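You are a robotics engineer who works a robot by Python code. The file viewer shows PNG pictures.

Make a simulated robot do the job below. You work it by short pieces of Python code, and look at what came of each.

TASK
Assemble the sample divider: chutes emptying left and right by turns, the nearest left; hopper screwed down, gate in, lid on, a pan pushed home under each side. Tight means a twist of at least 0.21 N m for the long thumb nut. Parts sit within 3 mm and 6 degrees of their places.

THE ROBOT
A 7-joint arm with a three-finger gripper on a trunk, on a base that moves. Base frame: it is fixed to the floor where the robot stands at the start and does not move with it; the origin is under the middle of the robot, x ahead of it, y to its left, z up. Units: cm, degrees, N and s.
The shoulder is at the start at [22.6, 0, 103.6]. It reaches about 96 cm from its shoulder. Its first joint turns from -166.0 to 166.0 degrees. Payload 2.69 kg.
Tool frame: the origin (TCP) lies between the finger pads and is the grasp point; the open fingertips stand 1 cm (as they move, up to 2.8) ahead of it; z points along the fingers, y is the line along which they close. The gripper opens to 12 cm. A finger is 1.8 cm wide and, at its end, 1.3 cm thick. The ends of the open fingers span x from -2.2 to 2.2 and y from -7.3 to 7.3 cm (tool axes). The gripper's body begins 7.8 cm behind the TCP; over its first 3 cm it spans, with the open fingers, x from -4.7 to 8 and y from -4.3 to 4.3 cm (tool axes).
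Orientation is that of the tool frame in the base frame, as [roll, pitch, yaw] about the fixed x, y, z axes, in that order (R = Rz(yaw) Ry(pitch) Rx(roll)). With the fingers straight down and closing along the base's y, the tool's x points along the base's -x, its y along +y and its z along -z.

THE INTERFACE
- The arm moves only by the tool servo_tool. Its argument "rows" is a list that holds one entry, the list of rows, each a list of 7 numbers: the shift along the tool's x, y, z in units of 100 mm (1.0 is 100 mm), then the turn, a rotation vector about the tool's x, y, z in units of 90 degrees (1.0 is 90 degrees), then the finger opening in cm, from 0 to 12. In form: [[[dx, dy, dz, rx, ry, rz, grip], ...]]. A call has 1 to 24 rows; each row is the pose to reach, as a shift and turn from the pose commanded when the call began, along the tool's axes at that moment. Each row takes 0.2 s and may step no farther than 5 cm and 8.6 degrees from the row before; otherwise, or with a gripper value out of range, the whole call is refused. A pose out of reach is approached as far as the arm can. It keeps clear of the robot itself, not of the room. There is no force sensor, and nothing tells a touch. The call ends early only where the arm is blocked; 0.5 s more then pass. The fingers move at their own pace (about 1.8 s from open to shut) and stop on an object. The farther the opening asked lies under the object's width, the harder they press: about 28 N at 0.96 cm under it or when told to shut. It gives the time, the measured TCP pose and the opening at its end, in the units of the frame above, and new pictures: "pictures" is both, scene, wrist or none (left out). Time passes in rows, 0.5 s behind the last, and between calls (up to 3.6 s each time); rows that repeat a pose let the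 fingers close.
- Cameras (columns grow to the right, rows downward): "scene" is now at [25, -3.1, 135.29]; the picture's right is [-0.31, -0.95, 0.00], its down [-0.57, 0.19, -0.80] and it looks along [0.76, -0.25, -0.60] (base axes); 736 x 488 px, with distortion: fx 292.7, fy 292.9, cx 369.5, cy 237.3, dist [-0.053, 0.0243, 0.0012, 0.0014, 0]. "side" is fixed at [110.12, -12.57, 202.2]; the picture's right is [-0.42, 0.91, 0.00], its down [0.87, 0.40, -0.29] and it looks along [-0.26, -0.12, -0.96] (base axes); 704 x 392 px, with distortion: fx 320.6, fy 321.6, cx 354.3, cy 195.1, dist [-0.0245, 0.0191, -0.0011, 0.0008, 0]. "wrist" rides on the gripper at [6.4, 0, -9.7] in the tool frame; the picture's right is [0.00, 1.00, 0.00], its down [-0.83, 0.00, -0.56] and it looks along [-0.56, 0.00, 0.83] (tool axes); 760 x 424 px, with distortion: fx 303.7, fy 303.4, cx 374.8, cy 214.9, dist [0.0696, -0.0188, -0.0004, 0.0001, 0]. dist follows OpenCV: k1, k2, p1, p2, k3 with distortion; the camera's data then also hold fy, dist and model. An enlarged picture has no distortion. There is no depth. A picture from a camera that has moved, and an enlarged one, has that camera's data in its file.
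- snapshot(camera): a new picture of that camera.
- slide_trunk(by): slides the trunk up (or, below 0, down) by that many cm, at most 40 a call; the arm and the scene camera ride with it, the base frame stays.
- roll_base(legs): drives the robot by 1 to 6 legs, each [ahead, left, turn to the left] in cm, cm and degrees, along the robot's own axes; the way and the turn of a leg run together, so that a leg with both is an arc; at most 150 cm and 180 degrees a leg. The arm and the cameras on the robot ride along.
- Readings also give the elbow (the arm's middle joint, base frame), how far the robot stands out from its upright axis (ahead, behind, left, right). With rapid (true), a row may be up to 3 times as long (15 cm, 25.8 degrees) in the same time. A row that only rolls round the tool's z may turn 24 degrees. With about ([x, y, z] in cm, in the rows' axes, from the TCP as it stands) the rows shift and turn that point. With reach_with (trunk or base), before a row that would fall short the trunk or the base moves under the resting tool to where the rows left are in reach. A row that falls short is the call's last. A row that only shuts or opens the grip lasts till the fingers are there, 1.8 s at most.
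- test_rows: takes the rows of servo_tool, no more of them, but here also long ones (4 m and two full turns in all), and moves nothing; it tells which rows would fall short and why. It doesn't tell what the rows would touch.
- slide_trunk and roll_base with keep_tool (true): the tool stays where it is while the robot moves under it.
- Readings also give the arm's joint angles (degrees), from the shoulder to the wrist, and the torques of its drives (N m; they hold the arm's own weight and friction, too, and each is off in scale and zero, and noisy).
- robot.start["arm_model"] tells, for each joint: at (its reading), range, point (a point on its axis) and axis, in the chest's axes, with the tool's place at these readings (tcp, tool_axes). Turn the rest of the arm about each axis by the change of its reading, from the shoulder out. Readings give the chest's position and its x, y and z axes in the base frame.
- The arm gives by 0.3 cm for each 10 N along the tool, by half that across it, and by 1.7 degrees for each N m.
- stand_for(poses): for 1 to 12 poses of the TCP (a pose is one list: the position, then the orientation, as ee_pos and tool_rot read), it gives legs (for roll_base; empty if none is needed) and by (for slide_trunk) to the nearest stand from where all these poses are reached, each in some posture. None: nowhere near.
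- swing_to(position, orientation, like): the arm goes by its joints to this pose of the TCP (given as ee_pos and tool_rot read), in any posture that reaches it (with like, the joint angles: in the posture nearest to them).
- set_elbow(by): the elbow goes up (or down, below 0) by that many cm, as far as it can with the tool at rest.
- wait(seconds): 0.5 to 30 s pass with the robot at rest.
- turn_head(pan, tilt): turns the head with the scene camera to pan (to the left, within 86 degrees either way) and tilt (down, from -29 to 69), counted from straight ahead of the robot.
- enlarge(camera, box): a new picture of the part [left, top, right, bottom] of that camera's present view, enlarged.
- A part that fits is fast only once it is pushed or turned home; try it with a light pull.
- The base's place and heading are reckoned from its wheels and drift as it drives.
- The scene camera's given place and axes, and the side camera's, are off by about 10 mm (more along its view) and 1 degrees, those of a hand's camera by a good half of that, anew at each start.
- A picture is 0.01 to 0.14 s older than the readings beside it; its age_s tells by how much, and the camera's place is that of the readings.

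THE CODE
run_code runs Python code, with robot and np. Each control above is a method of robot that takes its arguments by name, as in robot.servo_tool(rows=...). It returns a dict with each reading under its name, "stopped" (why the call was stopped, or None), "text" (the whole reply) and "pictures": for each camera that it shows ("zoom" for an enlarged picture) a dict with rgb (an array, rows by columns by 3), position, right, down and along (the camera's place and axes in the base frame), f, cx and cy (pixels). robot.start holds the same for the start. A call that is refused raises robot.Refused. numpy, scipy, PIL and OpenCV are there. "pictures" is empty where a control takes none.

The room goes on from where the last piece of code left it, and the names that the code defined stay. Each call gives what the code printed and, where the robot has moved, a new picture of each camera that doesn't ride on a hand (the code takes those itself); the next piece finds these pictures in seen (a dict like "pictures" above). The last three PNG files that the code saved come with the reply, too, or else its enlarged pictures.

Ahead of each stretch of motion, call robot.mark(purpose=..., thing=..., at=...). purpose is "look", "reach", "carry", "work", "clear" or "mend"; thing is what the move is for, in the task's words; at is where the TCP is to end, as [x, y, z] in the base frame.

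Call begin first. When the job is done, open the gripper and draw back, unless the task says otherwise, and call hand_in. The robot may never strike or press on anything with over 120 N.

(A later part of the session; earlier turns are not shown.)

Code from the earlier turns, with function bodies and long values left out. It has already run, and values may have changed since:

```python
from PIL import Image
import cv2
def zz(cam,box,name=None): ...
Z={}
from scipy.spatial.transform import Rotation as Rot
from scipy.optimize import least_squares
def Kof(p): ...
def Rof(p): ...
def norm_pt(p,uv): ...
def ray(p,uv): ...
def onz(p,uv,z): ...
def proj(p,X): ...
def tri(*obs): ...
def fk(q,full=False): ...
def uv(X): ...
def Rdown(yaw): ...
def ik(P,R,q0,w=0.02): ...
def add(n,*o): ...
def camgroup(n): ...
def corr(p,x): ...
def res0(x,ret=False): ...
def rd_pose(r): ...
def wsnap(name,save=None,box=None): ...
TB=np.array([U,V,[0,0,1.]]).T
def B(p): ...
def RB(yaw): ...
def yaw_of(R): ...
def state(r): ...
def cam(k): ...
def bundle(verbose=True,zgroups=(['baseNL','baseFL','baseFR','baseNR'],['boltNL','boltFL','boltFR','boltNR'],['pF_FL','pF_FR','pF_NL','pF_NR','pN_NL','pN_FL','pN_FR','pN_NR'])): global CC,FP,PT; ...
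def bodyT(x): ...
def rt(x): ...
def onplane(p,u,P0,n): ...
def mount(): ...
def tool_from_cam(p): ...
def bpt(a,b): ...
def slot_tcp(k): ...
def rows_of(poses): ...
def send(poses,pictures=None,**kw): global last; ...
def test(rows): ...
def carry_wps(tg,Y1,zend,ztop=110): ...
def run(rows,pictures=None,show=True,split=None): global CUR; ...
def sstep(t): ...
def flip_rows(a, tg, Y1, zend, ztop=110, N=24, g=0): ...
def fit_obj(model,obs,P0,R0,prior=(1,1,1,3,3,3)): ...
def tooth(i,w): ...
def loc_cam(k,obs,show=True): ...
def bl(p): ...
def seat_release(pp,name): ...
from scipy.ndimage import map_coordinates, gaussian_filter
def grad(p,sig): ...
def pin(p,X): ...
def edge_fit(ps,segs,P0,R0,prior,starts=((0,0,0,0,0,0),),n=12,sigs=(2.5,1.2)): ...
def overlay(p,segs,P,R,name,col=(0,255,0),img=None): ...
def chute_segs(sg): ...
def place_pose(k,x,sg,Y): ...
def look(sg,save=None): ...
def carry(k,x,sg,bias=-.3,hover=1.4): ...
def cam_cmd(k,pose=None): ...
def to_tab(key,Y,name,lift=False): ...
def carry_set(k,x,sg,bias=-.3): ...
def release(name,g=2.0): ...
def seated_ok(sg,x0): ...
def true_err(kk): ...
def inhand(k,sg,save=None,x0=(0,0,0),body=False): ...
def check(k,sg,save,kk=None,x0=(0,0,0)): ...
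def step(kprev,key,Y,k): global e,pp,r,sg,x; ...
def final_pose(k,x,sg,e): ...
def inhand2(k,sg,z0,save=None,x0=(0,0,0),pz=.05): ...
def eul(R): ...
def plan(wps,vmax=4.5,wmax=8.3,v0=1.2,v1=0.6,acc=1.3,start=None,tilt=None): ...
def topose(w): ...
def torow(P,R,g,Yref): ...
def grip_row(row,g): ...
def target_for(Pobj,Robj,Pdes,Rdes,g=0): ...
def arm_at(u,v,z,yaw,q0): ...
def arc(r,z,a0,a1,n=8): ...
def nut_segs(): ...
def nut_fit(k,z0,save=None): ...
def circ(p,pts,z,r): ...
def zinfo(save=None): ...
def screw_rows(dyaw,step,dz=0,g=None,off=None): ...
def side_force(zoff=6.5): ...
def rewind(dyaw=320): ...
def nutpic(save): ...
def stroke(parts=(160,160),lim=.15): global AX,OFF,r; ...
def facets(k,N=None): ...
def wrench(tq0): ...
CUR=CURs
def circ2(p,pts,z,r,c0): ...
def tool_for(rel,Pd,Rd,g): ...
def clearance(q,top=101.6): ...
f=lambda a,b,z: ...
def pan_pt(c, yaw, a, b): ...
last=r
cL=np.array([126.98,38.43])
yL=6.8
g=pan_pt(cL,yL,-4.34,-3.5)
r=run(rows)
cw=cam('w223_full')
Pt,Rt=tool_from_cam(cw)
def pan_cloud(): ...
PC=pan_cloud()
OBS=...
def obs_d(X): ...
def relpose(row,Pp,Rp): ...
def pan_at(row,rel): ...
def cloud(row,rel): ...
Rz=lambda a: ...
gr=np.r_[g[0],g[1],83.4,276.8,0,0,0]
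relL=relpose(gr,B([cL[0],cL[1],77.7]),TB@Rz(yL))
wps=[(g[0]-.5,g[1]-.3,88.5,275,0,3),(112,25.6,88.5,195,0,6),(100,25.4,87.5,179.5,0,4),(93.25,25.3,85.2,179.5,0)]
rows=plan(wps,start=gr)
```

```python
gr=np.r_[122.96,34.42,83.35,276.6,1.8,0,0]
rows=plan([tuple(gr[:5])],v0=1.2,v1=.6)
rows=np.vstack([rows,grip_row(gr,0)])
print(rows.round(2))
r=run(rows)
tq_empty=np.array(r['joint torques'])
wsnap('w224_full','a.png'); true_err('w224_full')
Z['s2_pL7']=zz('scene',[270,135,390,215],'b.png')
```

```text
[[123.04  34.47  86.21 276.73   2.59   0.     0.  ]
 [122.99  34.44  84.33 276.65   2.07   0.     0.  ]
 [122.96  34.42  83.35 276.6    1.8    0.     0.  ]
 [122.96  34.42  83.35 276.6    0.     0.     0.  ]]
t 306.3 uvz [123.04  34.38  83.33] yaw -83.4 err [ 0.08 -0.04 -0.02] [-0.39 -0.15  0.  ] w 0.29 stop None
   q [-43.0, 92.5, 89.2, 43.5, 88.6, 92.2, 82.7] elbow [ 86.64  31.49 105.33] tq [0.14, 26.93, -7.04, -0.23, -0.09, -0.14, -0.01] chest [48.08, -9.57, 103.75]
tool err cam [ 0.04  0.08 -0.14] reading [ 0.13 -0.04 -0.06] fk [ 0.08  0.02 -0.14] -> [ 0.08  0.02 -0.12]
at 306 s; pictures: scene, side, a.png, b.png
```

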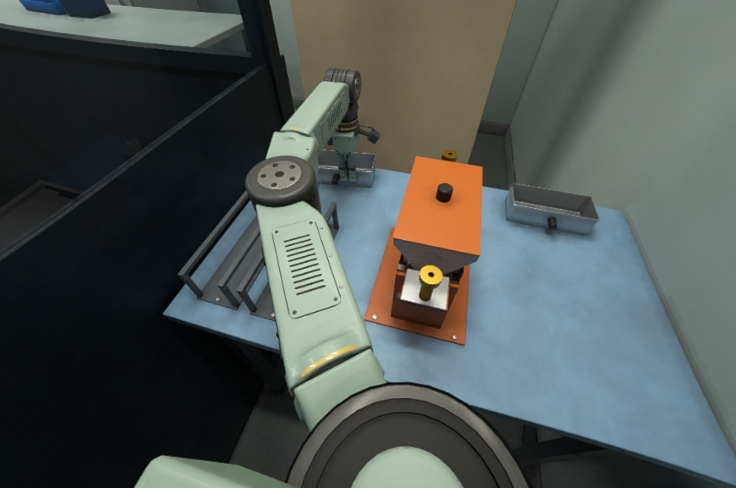

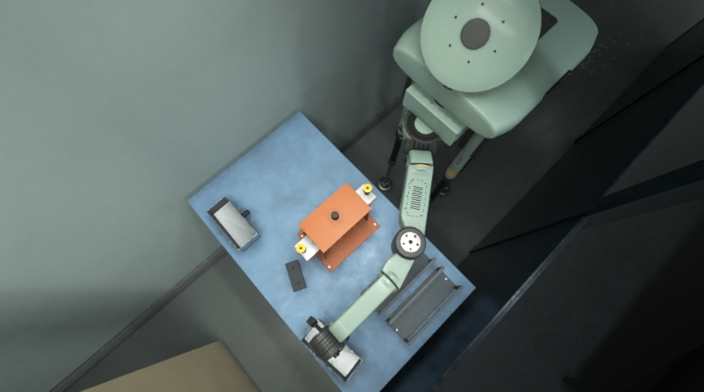

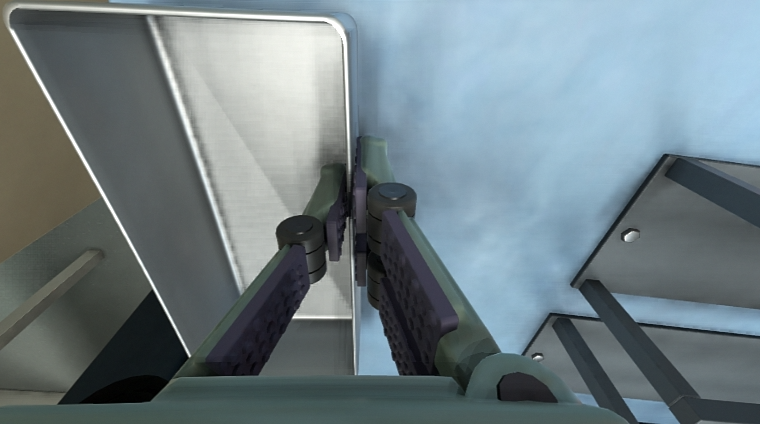

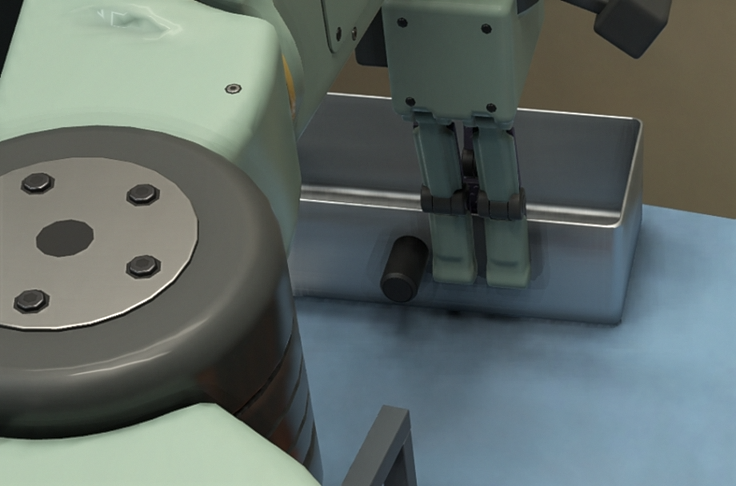

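```python
relL=relpose(gr+np.array([.08,.02,-.12,0,0,0,0]),B([cL[0],cL[1],77.7]),TB@Rz(yL)); print(relL[0])
gr=CUR.copy()
wps=[(gr[0]-.8,gr[1]-.4,89.3,275,0,3),(112,26.6,89.3,195,0,6),(100,25.8,88.5,179.3,0,4),(93.25,25.5,85.8,179.3,0)]
full=plan(wps,start=gr,v0=.8)
q=np.array(last['joint angles'])
for w in full:
    q,e,pts=arm_at(*w[:4],q); print(w[:4].round(1),obs_d(cloud(w,relL)),pts[3].round(0),q[6].round(0),min(clearance(q,101.9).values()))
print(test(full))
rows=plan([(gr[0]-.8,gr[1]-.4,89.3,275,0,3),(gr[0]-2.4,gr[1]-1.6,89.3,264,0)],v0=.8,v1=1.5)
print(rows.round(1))
robot.mark(purpose='carry',thing='left pan',at=bl([93.25,21.5,83.8]))
r=run(rows)
wsnap('w225_full','a.png'); true_err('w225_full'); print(wrench(tq_empty))
Z['s2_pL8']=zz('scene',[280,125,400,205],'b.png')
```

```text
[-3.51 -4.37  5.53]
[122.8  34.3  84.8 276.2] {'rack': 12.7, 'body': 16.4, 'hop': 22.2, 'holder': 10.8, 'plate': 16.3} [ 87.  31. 106.] 83.0 9.1
[122.3  34.1  87.4 274.7] {'rack': 12.3, 'body': 15.8, 'hop': 20.6, 'holder': 10.5, 'plate': 16.0} [ 86.  32. 107.] 83.0 9.8
[121.2  33.3  88.9 267.3] {'rack': 11.7, 'body': 14.1, 'hop': 18.3, 'holder': 9.9, 'plate': 14.5} [ 85.  33. 108.] 88.0 11.1
[120.1  32.5  89.3 259. ] {'rack': 11.1, 'body': 12.7, 'hop': 16.3, 'holder': 8.4, 'plate': 12.7} [ 84.  34. 108.] 93.0 11.7
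[119.1  31.8  89.3 250.8] {'rack': 10.5, 'body': 11.6, 'hop': 14.6, 'holder': 6.4, 'plate': 11.1} [ 83.  35. 108.] 99.0 12.2
[118.   31.   89.3 242.5] {'rack': 10.0, 'body': 10.0, 'hop': 13.2, 'holder': 5.0, 'plate': 9.7} [ 82.  36. 108.] 104.0 12.7
[117.   30.2  89.3 234.2] {'rack': 9.5, 'body': 8.0, 'hop': 11.9, 'holder': 3.9, 'plate': 8.7} [ 82.  37. 108.] 110.0 12.7
[115.9  29.5  89.3 226. ] {'rack': 8.4, 'body': 5.5, 'hop': 10.4, 'holder': 3.2, 'plate': 7.6} [ 81.  37. 108.] 116.0 11.4
[114.6  28.7  89.3 217.7] {'rack': 7.5, 'body': 3.6, 'hop': 8.5, 'holder': 3.0, 'plate': 6.4} [ 80.  38. 108.] 122.0 10.2
[113.2  28.   89.2 209.4] {'rack': 6.7, 'body': 2.9, 'hop': 6.4, 'holder': 3.4, 'plate': 5.6} [ 79.  39. 108.] 128.0 8.8
[111.4  27.3  89.2 201.2] {'rack': 6.1, 'body': 2.5, 'hop': 4.7, 'holder': 3.5, 'plate': 5.5} [ 78.  40. 108.] 133.0 7.5
[108.9  26.6  89.1 192.9] {'rack': 4.6, 'body': 2.4, 'hop': 4.6, 'holder': 3.3, 'plate': 5.3} [ 76.  41. 107.] 138.0 6.2
[104.8  26.1  88.8 185.6] {'rack': 2.7, 'body': 2.5, 'hop': 4.9, 'holder': 2.7, 'plate': 5.1} [ 73.  42. 107.] 142.0 5.7
[100.4  25.8  88.3 180.8] {'rack': 3.1, 'body': 2.8, 'hop': 5.5, 'holder': 2.3, 'plate': 4.6} [ 69.  44. 106.] 144.0 5.4
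[ 96.7  25.7  87.2 179.3] {'rack': 3.4, 'body': 2.6, 'hop': 6.5, 'holder': 5.4, 'plate': 3.5} [ 66.  45. 106.] 143.0 5.2
[ 94.4  25.6  86.3 179.3] {'rack': 3.5, 'body': 2.5, 'hop': 7.4, 'holder': 7.7, 'plate': 2.5} [ 64.  45. 105.] 142.0 5.1
[ 93.2  25.5  85.8 179.3] {'rack': 3.5, 'body': 2.4, 'hop': 7.8, 'holder': 8.8, 'plate': 2.1} [ 63.  45. 105.] 142.0 5.0
every row is in reach
[[122.8  34.3  84.5 276.3   0.    0.    0. ]
 [122.5  34.2  86.5 275.7   0.    0.    0. ]
 [121.8  33.7  89.1 272.2   0.    0.    0. ]
 [121.   33.2  89.3 267.2   0.    0.    0. ]
 [120.6  32.8  89.3 264.    0.    0.    0. ]]
t 307.7 uvz [120.57  32.81  89.28] yaw -95.9 err [ 0.01 -0.01 -0.02] [-0.29  0.13  0.1 ] w 0.29 stop None
   q [-48.0, 97.1, 86.7, 54.1, 85.8, 97.0, 89.3] elbow [ 84.77  33.76 108.08] tq [0.76, 27.51, -8.98, -1.49, -0.02, 0.03, 0.03] chest [48.1, -9.58, 103.74]
tool err cam [ 0.12  0.01 -0.16] reading [ 0.06 -0.01 -0.06] fk [ 0.    0.06 -0.1 ] -> [ 0.05  0.03 -0.1 ]
[ 1.68  0.62  2.91 -0.13  0.52 -0.04]
at 308 s; pictures: scene, side, a.png, b.png
```

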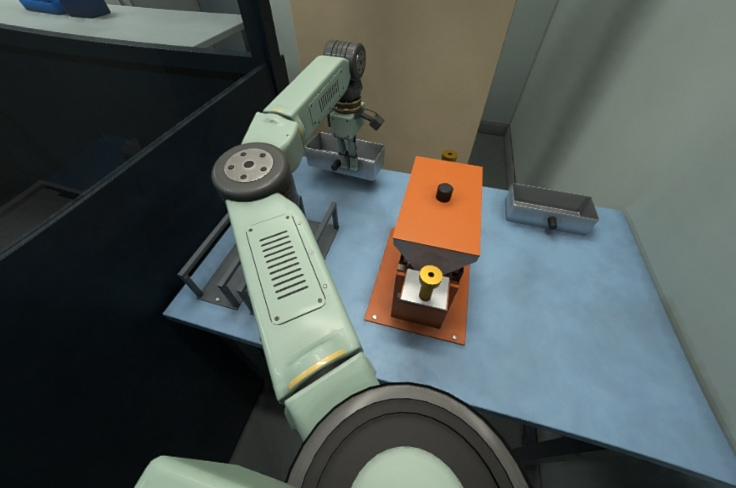

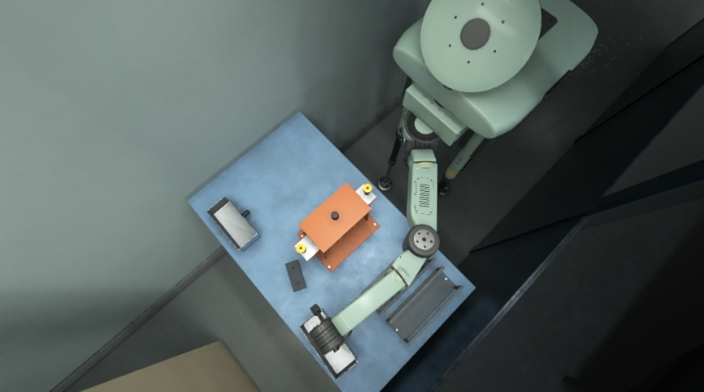

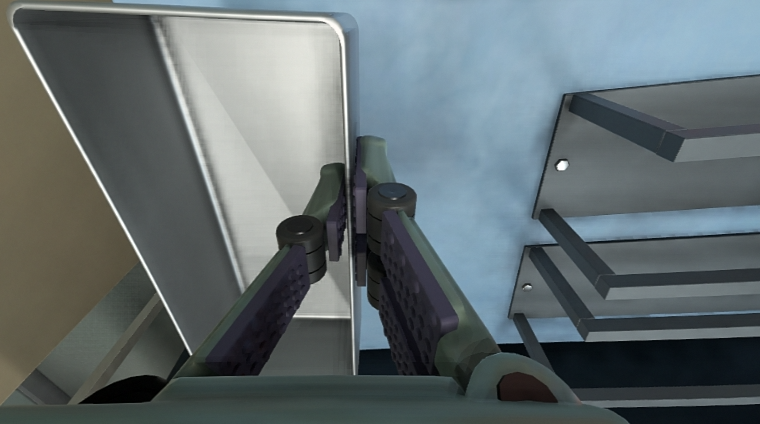

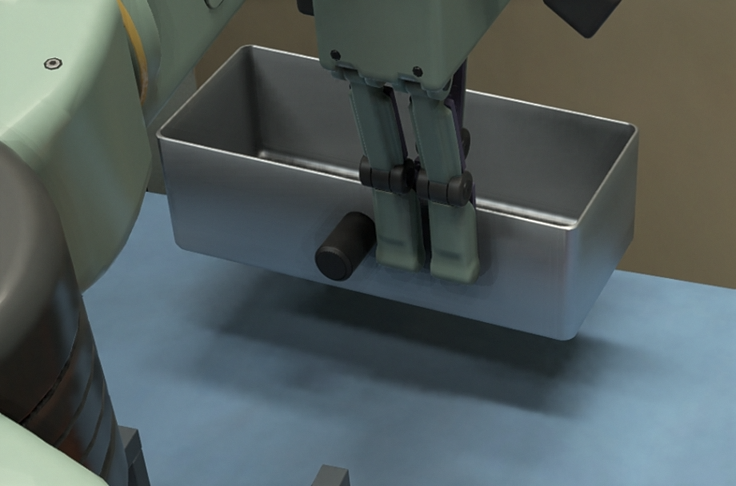

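```python
wps=[(112,26.6,89.3,195,0,6),(100,25.8,88.5,179.3,0,4),(93.25,25.3,84.9,179.3,0)]
rows=plan(wps,v0=1.5)
for w in rows[-7:]: print(w[:4].round(1),obs_d(cloud(w,relL)))
print(len(rows))
r=run(rows)
wsnap('w226_full','a.png'); true_err('w226_full')
Z['s2_pL9']=zz('scene',[320,215,450,335],'b.png')
Z['sd_pL9']=zz('side',[320,205,410,295],'c.png')
```

```text
[110.8  27.   89.2 198.7] {'rack': 5.8, 'body': 2.4, 'hop': 4.6, 'holder': 3.5, 'plate': 5.4}
[108.1  26.4  89.  190.8] {'rack': 4.1, 'body': 2.4, 'hop': 4.7, 'holder': 3.1, 'plate': 5.3}
[103.9  26.1  88.8 184.3] {'rack': 2.7, 'body': 2.6, 'hop': 5.0, 'holder': 2.5, 'plate': 5.0}
[ 99.6  25.8  88.  180.3] {'rack': 3.2, 'body': 2.8, 'hop': 5.8, 'holder': 2.7, 'plate': 4.2}
[ 96.4  25.5  86.6 179.3] {'rack': 3.5, 'body': 2.5, 'hop': 7.1, 'holder': 5.7, 'plate': 2.8}
[ 94.3  25.4  85.5 179.3] {'rack': 3.6, 'body': 2.3, 'hop': 8.2, 'holder': 7.8, 'plate': 1.7}
[ 93.2  25.3  84.9 179.3] {'rack': 3.7, 'body': 2.2, 'hop': 8.7, 'holder': 8.8, 'plate': 1.2}
15
t 311.2 uvz [93.23 25.32 85.  ] yaw 179.3 err [-0.02  0.02  0.1 ] [ 0.2 -0.  -0. ] w 0.29 stop None
   q [-87.3, 90.3, 82.4, 126.5, 85.3, 96.0, 141.3] elbow [ 63.27  45.3  104.37] tq [0.61, 14.64, -10.6, -1.35, -0.14, -0.01, 0.04] chest [48.19, -9.6, 103.88]
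tool err cam [ 0.11 -0.07 -0.05] reading [0.03 0.02 0.06] fk [ 0.05 -0.05 -0.2 ] -> [ 0.06 -0.04 -0.08]
at 311 s; pictures: scene, side, a.png, b.png, c.png
```

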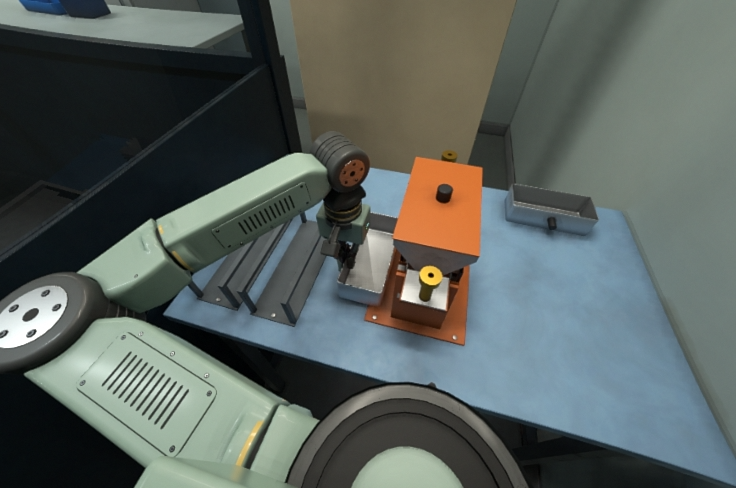

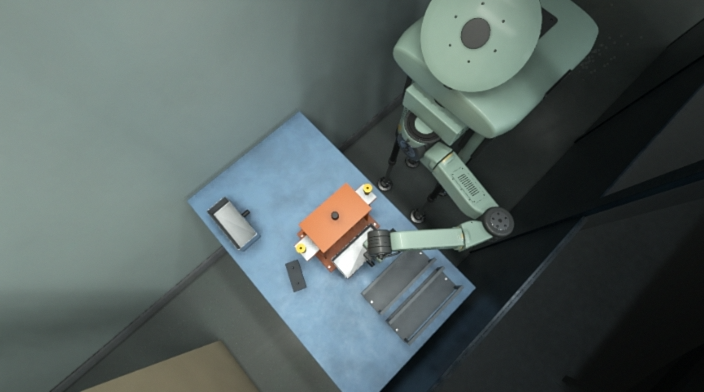

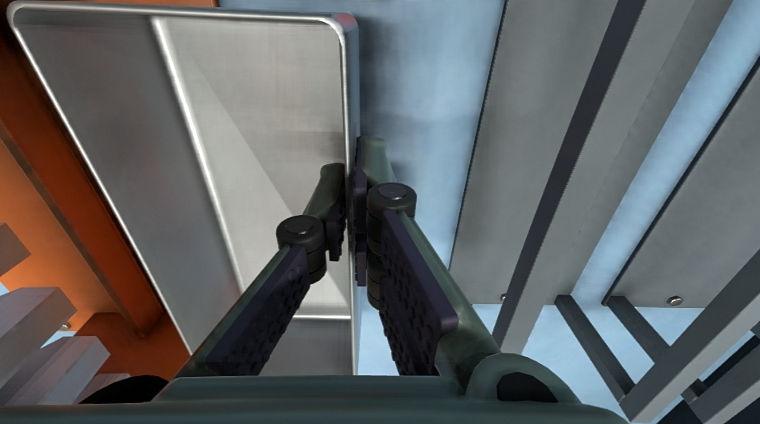

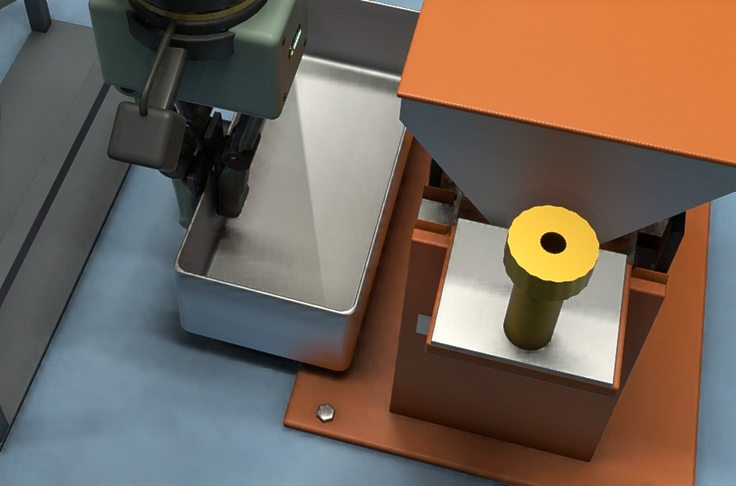

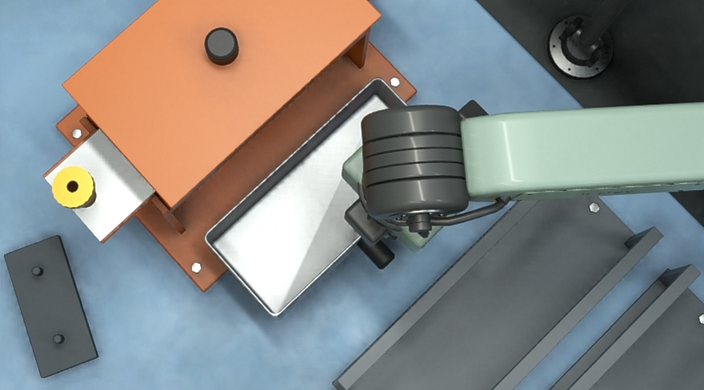

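```python
def pansegs(L=10.1,W=4.4,H=6.0,r=.7):
    return dict(rim_in=((W,-L+r,H),(W,L-r,H)),rim_out=((-W,-L+r,H),(-W,L-r,H)),rim_m=((-W+r,-L,H),(W-r,-L,H)),rim_p=((-W+r,L,H),(W-r,L,H)),
      bot_in=((W,-L+r,0),(W,L-r,0)),bot_out=((-W,-L+r,0),(-W,L-r,0)),bot_m=((-W+r,-L,0),(W-r,-L,0)),bot_p=((-W+r,L,0),(W-r,L,0)))
PS=pansegs()
e=np.array([.06,-.04,-.08,0,0,0,0])
Pp,Rp=pan_at(CUR+e,relL); print(uv(Pp),eul(Rp))
Z['s2_pLa']=zz('scene',[330,262,420,322])
Z['sd_pLa']=zz('side',[322,222,392,282])
ims=[]
for k in ['s2_pLa','sd_pLa','w226_full']:
    c=cam(k); im=overlay(c,list(PS.values()),Pp,Rp,None)
    bs=[((86.1-96.73,5,78.2),(86.1-96.73,5,90)),((107.33-96.73,5,78.2),(107.33-96.73,5,90)),((-12.93,10,78.2),(12.97,10,78.2)),((-10.6,.32,80.55),(10.6,.32,80.55))]
    im=overlay(c,bs,B([96.73,9.17,0]),TB@Rz(-.5),None,col=(255,0,255),img=im); ims.append(im)
for im,n in zip(ims,'abc'): Image.fromarray(im).save(n+'.png')
```

```text
[96.77 20.84 79.29] [  0.    0.  -90.5]
at 311 s; pictures: a.png, b.png, c.png
```

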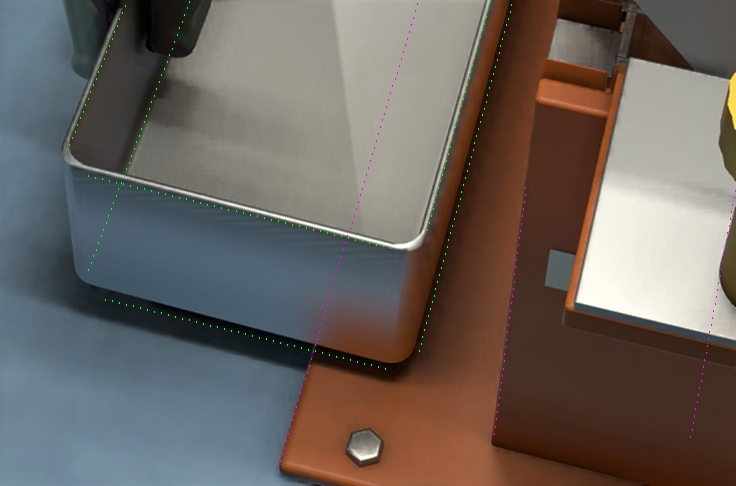

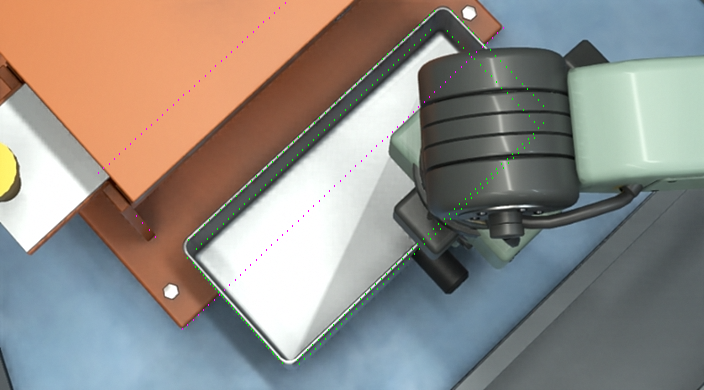

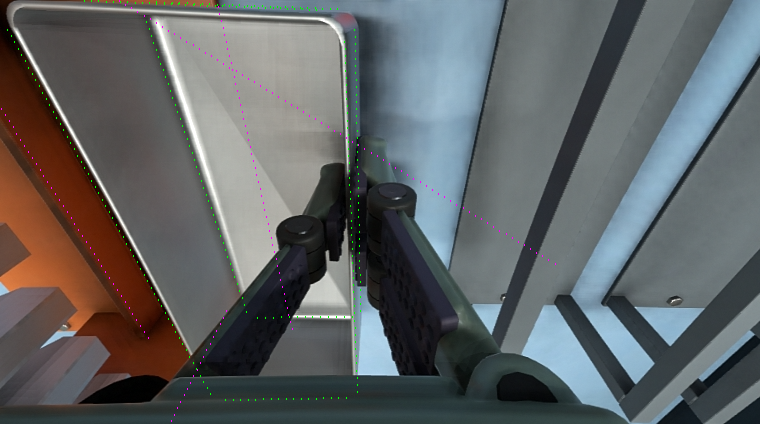

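```python
from scipy.ndimage import gaussian_filter
def rim_pts(c,P,R,seg,trange=(0,1),n=14,half=9,sig=1.0):
    g=gaussian_filter(c['rgb'].astype(float).mean(2),sig); out=[]
    a,b=np.array(seg[0],float),np.array(seg[1],float)
    for t in np.linspace(*trange,n):
        X=P+R@(a+(b-a)*t); p=proj(c,[X,X+R@(b-a)*.01]); d=p[1]-p[0]; d/=np.linalg.norm(d); nn=np.array([-d[1],d[0]])
        s=np.arange(-half,half+.01,.25); Q=p[0]+s[:,None]*nn
        if Q.min()<1 or Q[:,0].max()>g.shape[1]-2 or Q[:,1].max()>g.shape[0]-2: continue
        v=map_coordinates(g,[Q[:,1],Q[:,0]],order=1); k=10
        rid=v[k:-k]-np.maximum(v[:-2*k],v[2*k:]); i=rid.argmax()
        if rid[i]>4: out.append(Q[k+i])
    return out
def rim_fit(spec,P0,R0,L=9.95,W=4.3,prior=(.5,.5,.15,1.5,1.5,1.5),freeLW=True,half=9,show=None):
    obs=[]
    for k,nm,tr in spec:
        c=cam(k); obs+=[(c,nm,p,k) for p in rim_pts(c,P0,R0,pansegs(L,W,5.97,.9)[nm],tr,half=half*(1.6 if k[0]=='w' else 1))]
    def pose(x): return P0+R0@x[:3],R0@Rot.from_rotvec(np.radians(x[3:6])).as_matrix()
    def f(x):
        P,R=pose(x); S=pansegs(L+x[6],W+x[7],5.97,.9); res=[]
        for c,nm,p,k in obs:
            o,d=ray(c,p); a=P+R@np.array(S[nm][0]); b=P+R@np.array(S[nm][1]); n=np.cross(d,b-a); n/=np.linalg.norm(n); res.append(n@(a-o)/.05)
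        return np.r_[res,3*x[:6]/np.array(prior),3*x[6:]/(.1 if freeLW else .002)]
    s=least_squares(f,np.zeros(8),loss='soft_l1'); P,R=pose(s.x)
    res=s.fun[:len(obs)]*.05
    print('centre',uv(P).round(2),'eul',eul(R).round(2),'L,W',round(L+s.x[6],3),round(W+s.x[7],3))
    for k,nm,tr in spec:
        v=[r_ for r_,o in zip(res,obs) if o[3]==k and o[1]==nm]
        print('  ',k,nm,len(v),np.round(np.median(v),2) if v else None,np.round(np.std(v),2) if v else None)
    if show:
        for k,fn in show:
            im=cam(k)['rgb'].copy()
            for c,nm,p,kk in obs:
                if kk==k: cv2.circle(im,tuple(np.round(p).astype(int)),1,(255,0,0),-1)
            Image.fromarray(im).save(fn)
    return P,R
spec=[('s2_pLa','rim_m',(0,1)),('s2_pLa','rim_in',(0,.45)),('s2_pLa','rim_out',(0,.15)),('s2_pL9','rim_p',(.6,1)),('s2_pL9','rim_in',(0,.5)),
('sd_pLa','rim_in',(0,1)),('sd_pLa','rim_p',(0,1)),('sd_pLa','rim_out',(.55,1)),('sd_pLa','rim_m',(.65,1)),
('w226_full','rim_m',(0,1)),('w226_full','rim_in',(0,.85)),('w226_full','rim_out',(0,.15))]
P1,R1=rim_fit(spec,Pp,Rp,show=[('s2_pLa','a.png'),('sd_pLa','b.png'),('w226_full','c.png')])
print('pan z axis in table frame',uv(R1[:,2]))
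for a in (-4.4,4.4):
    for b in (-10.05,10.05): print(a,b,uv(P1+R1@[a,b,0]).round(2),uv(P1+R1@[a,b,6]).round(2))
```

```text
centre [96.8  21.05 79.4 ] eul [  0.18   1.85 -90.56] L,W 10.006 4.37
   s2_pLa rim_m 14 0.0 0.0
   s2_pLa rim_in 11 0.01 0.01
   s2_pLa rim_out 5 0.02 0.0
   s2_pL9 rim_p 3 0.03 0.01
   s2_pL9 rim_in 2 0.03 0.0
   sd_pLa rim_in 14 -0.04 0.03
   sd_pLa rim_p 14 0.0 0.01
   sd_pLa rim_out 14 0.03 0.01
   sd_pLa rim_m 14 -0.01 0.01
   w226_full rim_m 1 0.08 0.0
   w226_full rim_in 13 0.02 0.01
   w226_full rim_out 14 -0.03 0.0
pan z axis in table frame [-0.   -0.03  1.  ]
-4.4 -10.05 [86.79 25.54 79.51] [86.77 25.35 85.5 ]
-4.4 10.05 [106.89  25.35  79.57] [106.87  25.15  85.57]
4.4 -10.05 [86.7  16.75 79.22] [86.68 16.56 85.22]
4.4 10.05 [106.8   16.55  79.29] [106.78  16.36  85.28]
at 311 s; pictures: a.png, b.png, c.png
```

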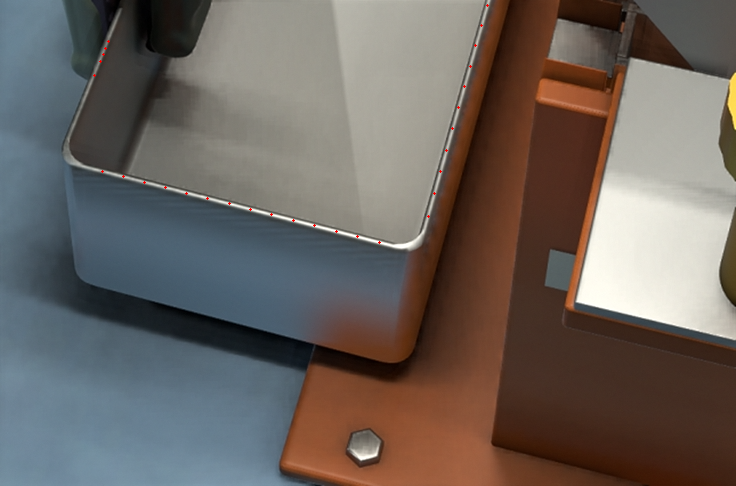

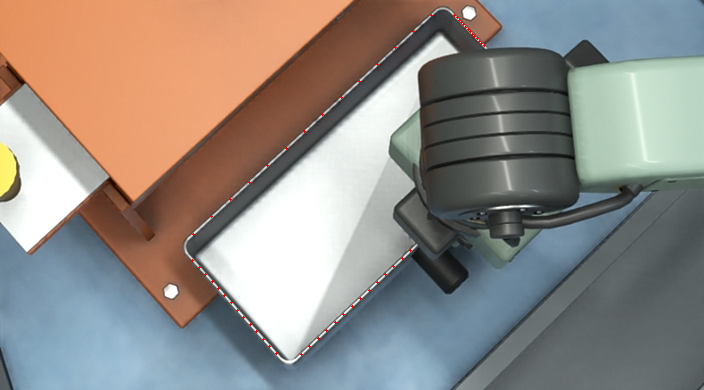

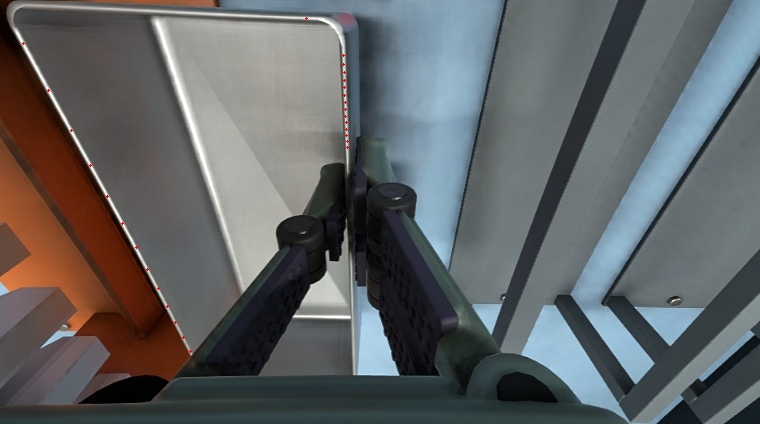

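```python
wps=[(93.23,24.0,84.3,179.35,0,1,1.5),(93.2,21.1,84.25,179.35,0,.4,1.5),(93.2,21.05,83.85,179.35,0,0,.6)]
rows=plan(wps,v0=.7,v1=.3,acc=.7)
print(rows.round(2))
q,e,pts=arm_at(*rows[-1][:4],last['joint angles']); print(clearance(q,101.9))
robot.mark(purpose='carry',thing='left pan',at=bl(rows[-1][:3]))
r=run(rows)
wsnap('w227_full','a.png'); true_err('w227_full')
Z['s2_pLb']=zz('scene',[340,255,430,320],'b.png')
Z['sd_pLb']=zz('side',[322,215,392,275],'c.png')
```

```text
[[ 93.24  24.57  84.56 179.33   0.     0.     0.  ]
 [ 93.22  23.42  84.3  179.35   0.     0.     0.  ]
 [ 93.21  22.2   84.27 179.35   0.     0.     0.  ]
 [ 93.2   21.26  84.23 179.35   0.     0.     0.  ]
 [ 93.2   21.05  83.85 179.35   0.     0.     0.  ]]
{'fore': 4.2, 'upper': 17.3, 'elbow': 28.3, 'wrist': 0.6}
t 312.7 uvz [93.06 20.94 83.92] yaw 179.2 err [-0.14 -0.11  0.07] [-0.3   0.2  -0.15] w 0.29 stop None
   q [-83.0, 90.0, 83.8, 129.4, 85.7, 94.7, 134.1] elbow [ 65.99  44.92 104.45] tq [0.66, 13.53, -9.45, -1.44, 0.13, -0.08, -0.02] chest [48.19, -9.6, 103.89]
tool err cam [ 0.17 -0.02 -0.01] reading [-0.09 -0.11  0.03] fk [ 0.05 -0.05 -0.18] -> [ 0.05 -0.06 -0.07]
at 313 s; pictures: scene, side, a.png, b.png, c.png
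```

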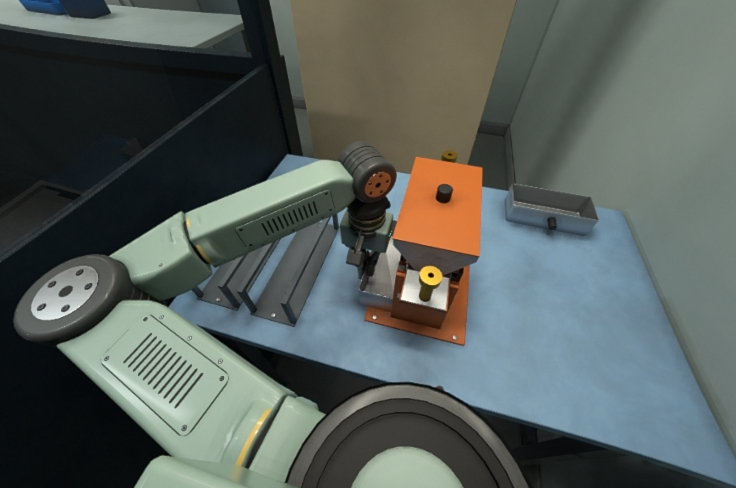

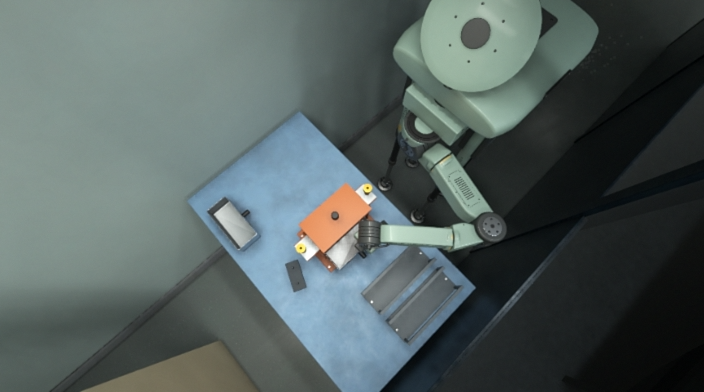

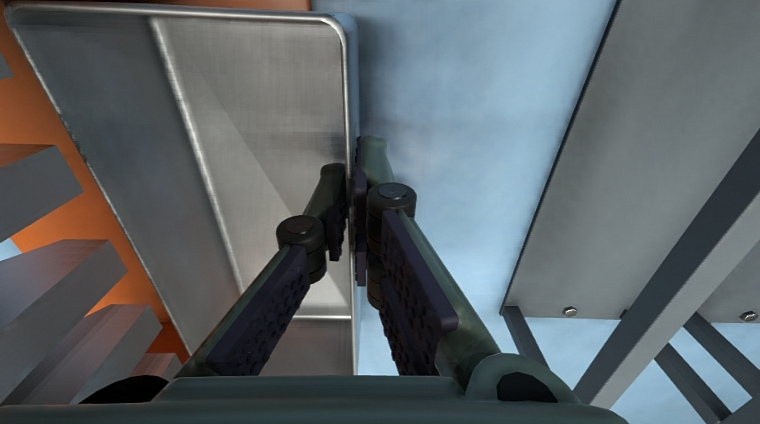

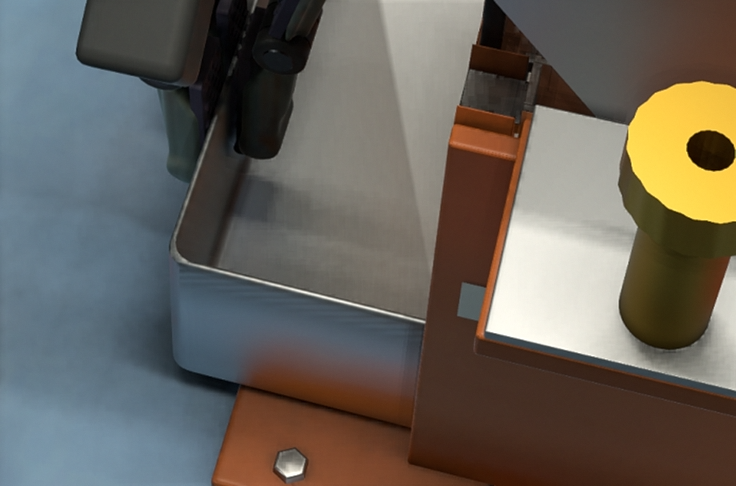

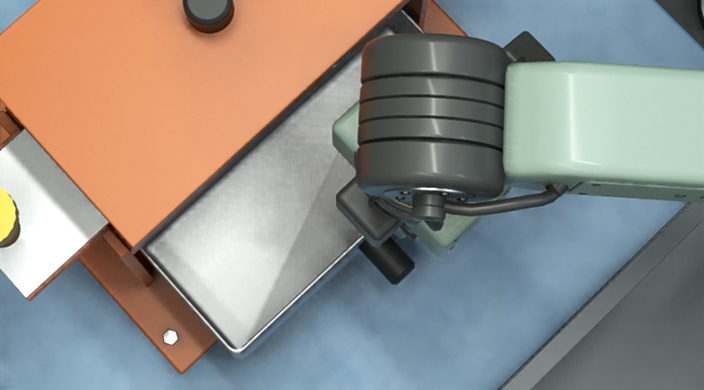

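```python
P0=B([96.76,16.65,78.2]); R0=TB@Rz(-90.5)
spec=[('s2_pLb','rim_m',(0,.7)),('s2_pLb','rim_out',(0,.12)),('sd_pLb','rim_p',(0,1)),('sd_pLb','rim_out',(.55,1)),
('w227_full','rim_in',(0.05,.8)),('w227_full','rim_out',(0,.15)),('w227_full','rim_m',(0,1))]
P1,R1=rim_fit(spec,P0,R0,L=10.0,W=4.37,freeLW=False,show=[('s2_pLb','a.png')])
def body_coords(X): 
    d=uv(X)-[96.72,9.17,0]; return Rz(.5)@d
print('in body frame',body_coords(P1))
wsnap('w227_f','b.png',box=[260,120,440,300])
cw=cam('w227_f'); Pt,Rt=tool_from_cam(cw)
im=cw['rgb'].copy()
segs=[((0.9,y,-2),(0.9,y,2.75)) for y in (-1.0,-1.5,-2.0)]+[((.9,-2,2.75),(.9,0,2.75)),((.9,-2,1.75),(.9,0,1.75)),((.9,-2,.75),(.9,0,.75))]
overlay(cw,segs,Pt,Rt,'b.png')
```

```text
centre [96.74 16.71 78.33] eul [ -0.26   0.68 -90.71] L,W 10.0 4.37
   s2_pLb rim_m 14 -0.0 0.0
   s2_pLb rim_out 14 0.02 0.0
   sd_pLb rim_p 14 0.01 0.01
   sd_pLb rim_out 14 0.0 0.01
   w227_full rim_in 12 -0.0 0.01
   w227_full rim_out 14 -0.02 0.0
   w227_full rim_m 0 None None
in body frame [-0.05  7.54 78.33]
at 313 s; pictures: a.png, b.png
```

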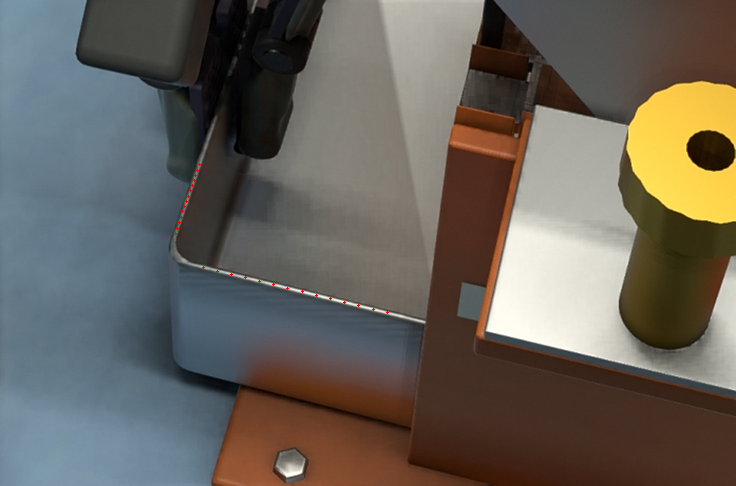

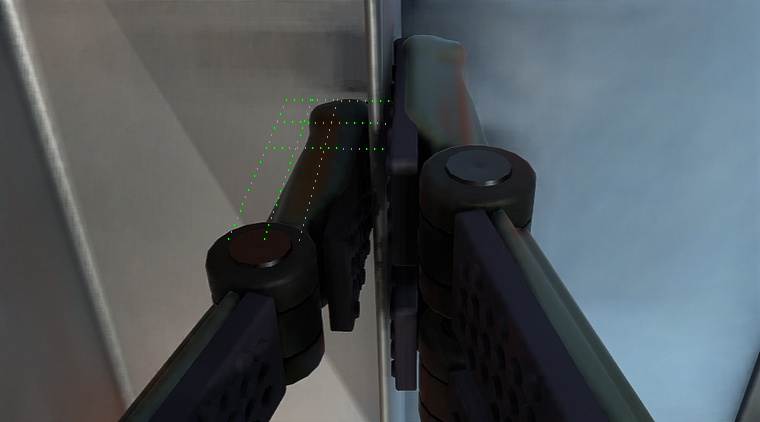

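```python
robot.mark(purpose='clear',thing='left pan',at=bl(CUR[:3]))
r=run(np.array([grip_row(CUR,1.4)]),show=False)
wps=[(93.25,21.15,87.9,179.4,1.4,1.0,2.5),(96.85,26.15,87.9,179.5,0.4,1.6),(96.85,26.15,83.65,179.5,0)]
rows=plan(wps,v0=1.0,v1=.7)
print(rows.round(2))
robot.mark(purpose='reach',thing='left pan handle',at=bl(rows[-1][:3]))
r=run(rows)
tq_free=np.array(r['joint torques'])
wsnap('w228_full','a.png'); true_err('w228_full')
Z['s2_pLc']=zz('scene',[330,245,430,320],'b.png')
Z['sd_pLc']=zz('side',[322,215,392,275],'c.png')
```

```text
[[ 93.22  21.09  85.29 179.37   1.4    0.     0.  ]
 [ 93.33  21.26  87.52 179.4    1.38   0.     0.  ]
 [ 95.07  23.67  87.9  179.45   0.9    0.     0.  ]
 [ 96.78  26.06  87.04 179.5    0.34   0.     0.  ]
 [ 96.85  26.15  84.82 179.5    0.11   0.     0.  ]
 [ 96.85  26.15  83.65 179.5    0.     0.     0.  ]]
t 314.8 uvz [96.6  26.27 83.54] yaw 179.5 err [-0.25  0.12 -0.11] [-0.3  0.2  0. ] w 0.03 stop None
   q [-83.4, 89.5, 84.7, 119.7, 87.3, 94.7, 144.0] elbow [ 65.98  44.55 103.83] tq [-0.23, 15.57, -9.77, -0.56, 0.03, -0.03, -0.05] chest [48.18, -9.59, 103.89]
tool err cam [ 0.1   0.03 -0.16] reading [-0.2   0.12 -0.15] fk [-0.07  0.02 -0.42] -> [-0.06  0.05 -0.26]
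at 315 s; pictures: scene, side, a.png, b.png, c.png
```

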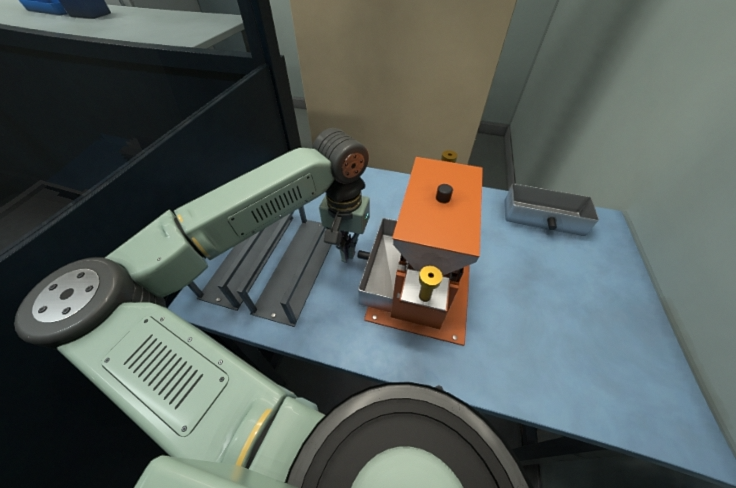

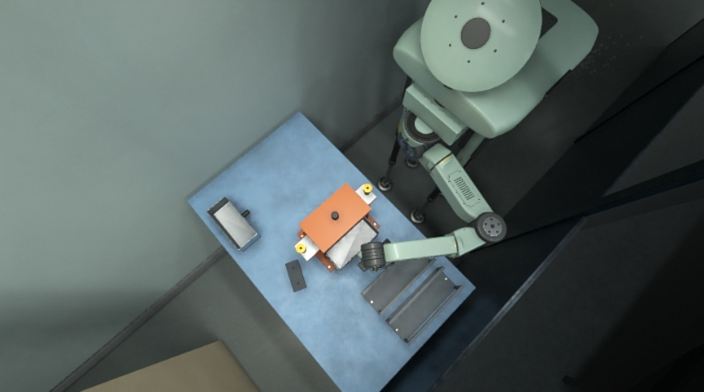

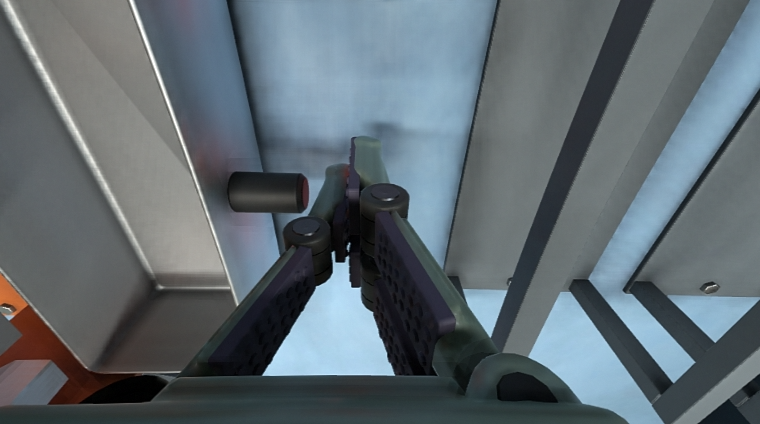

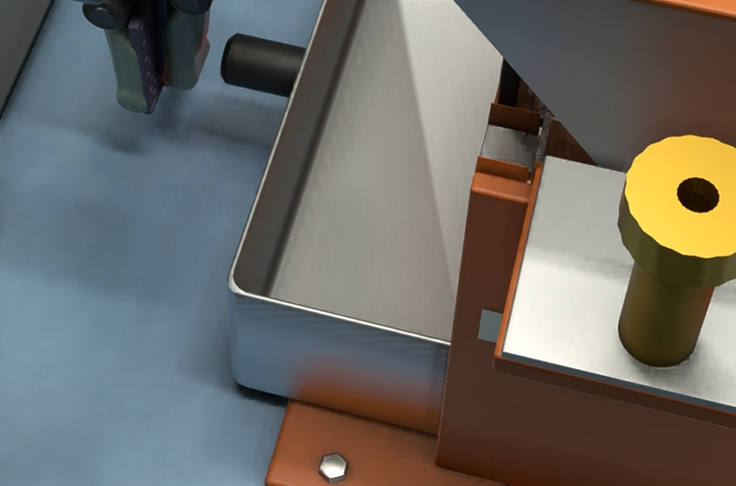

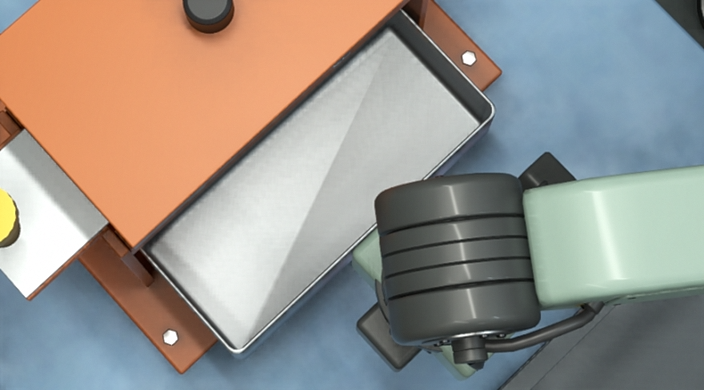

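```python
spec=[('s2_pLc','rim_m',(0,.7)),('s2_pLc','rim_out',(0,.55)),('sd_pLc','rim_p',(0,1)),('sd_pLc','rim_m',(0,.8)),('sd_pLc','rim_out',(.6,1)),('sd_pLc','rim_out',(0,.2)),
('w228_full','rim_out',(0.25,.8))]
P1,R1=rim_fit(spec,B([96.74,16.7,78.2]),TB@Rz(-90.6),L=10.0,W=4.37,freeLW=False,prior=(.5,.5,.03,.2,.2,1.5))
print('in body frame',body_coords(P1))
cw=cam('w228_full'); Pt,Rt=tool_from_cam(cw)
X,res=tri((cw,(304.5,192.5)),(cam('s2_pLc'),(229,59))); print('handle end',uv(X),res,'tool',Rt.T@(X-Pt),'body',body_coords(X))
X=onz(cw,(304.5,192.5),81.7); print(uv(X),Rt.T@(X-Pt))
```

```text
centre [96.76 16.69 78.34] eul [ -0.03   0.02 -90.98] L,W 10.0 4.37
   s2_pLc rim_m 14 0.01 0.01
   s2_pLc rim_out 14 -0.02 0.01
   sd_pLc rim_p 14 0.01 0.01
   sd_pLc rim_m 14 -0.02 0.01
   sd_pLc rim_out 27 0.02 0.15
   sd_pLc rim_out 27 0.02 0.15
   w228_full rim_out 13 -0.05 0.02
in body frame [-0.02  7.52 78.34]
handle end [96.94 24.03 81.86] [0.05, 0.05] tool [-0.01 -2.15  1.65] body [ 0.09 14.86 81.86]
[97.09 23.96 81.7 ] [-0.16 -2.21  1.81]
at 315 s; pictures: none, as the robot has not moved
```

```python
rows=plan([(96.82,22.42,83.7,179.5,0)],vmax=1.0,v0=.7,v1=.15,acc=.3)
print(rows.round(2))
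robot.mark(purpose='work',thing='left pan',at=bl(rows[-1][:3]))
r=run(rows)
print('wrench',wrench(tq_free))
wsnap('w229_full','a.png'); true_err('w229_full')
Z['s2_pLd']=zz('scene',[340,245,440,320],'b.png')
Z['sd_pLd']=zz('side',[322,215,392,275],'c.png')
spec=[('s2_pLd','rim_m',(0,.4)),('s2_pLd','rim_out',(0,.25)),('sd_pLd','rim_p',(0,.5)),('sd_pLd','rim_out',(.65,1)),
('w229_full','rim_out',(0.25,.8))]
P1,R1=rim_fit(spec,B([96.74,13.89,78.3]),TB@Rz(-90.5),L=10.0,W=4.37,freeLW=False,prior=(.5,.5,.03,.2,.2,1.5))
print('in body frame',body_coords(P1))
```

```text
[[ 96.84  25.45  83.66 179.5    0.     0.     0.  ]
 [ 96.84  24.61  83.67 179.5    0.     0.     0.  ]
 [ 96.83  23.77  83.68 179.5    0.     0.     0.  ]
 [ 96.83  23.11  83.69 179.5    0.     0.     0.  ]
 [ 96.82  22.66  83.7  179.5    0.     0.     0.  ]
 [ 96.82  22.42  83.7  179.5    0.     0.     0.  ]]
t 316.2 uvz [96.83 22.58 83.76] yaw 179.7 err [0.01 0.16 0.06] [-0.2  0.1  0.2] w 0.03 stop None
   q [-79.8, 90.1, 84.6, 122.1, 86.8, 94.5, 137.8] elbow [ 68.18  43.9  104.07] tq [2.77, 14.04, -9.31, 1.16, -0.85, -0.93, -0.02] chest [48.19, -9.56, 103.89]
wrench [ 0.82 -6.7  -2.06  0.41  0.13 -0.03]
tool err cam [ 0.08  0.11 -0.02] reading [0.06 0.16 0.02] fk [ 0.07  0.15 -0.25] -> [ 0.07  0.14 -0.1 ]
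centre [96.88 14.   78.35] eul [ -0.03   0.03 -90.67] L,W 10.0 4.37
   s2_pLd rim_m 14 0.0 0.0
   s2_pLd rim_out 14 0.02 0.0
   sd_pLd rim_p 14 0.0 0.01
   sd_pLd rim_out 14 0.01 0.01
   w229_full rim_out 11 -0.08 0.02
in body frame [ 0.12  4.83 78.35]
at 316 s; pictures: scene, side, a.png, b.png, c.png
```

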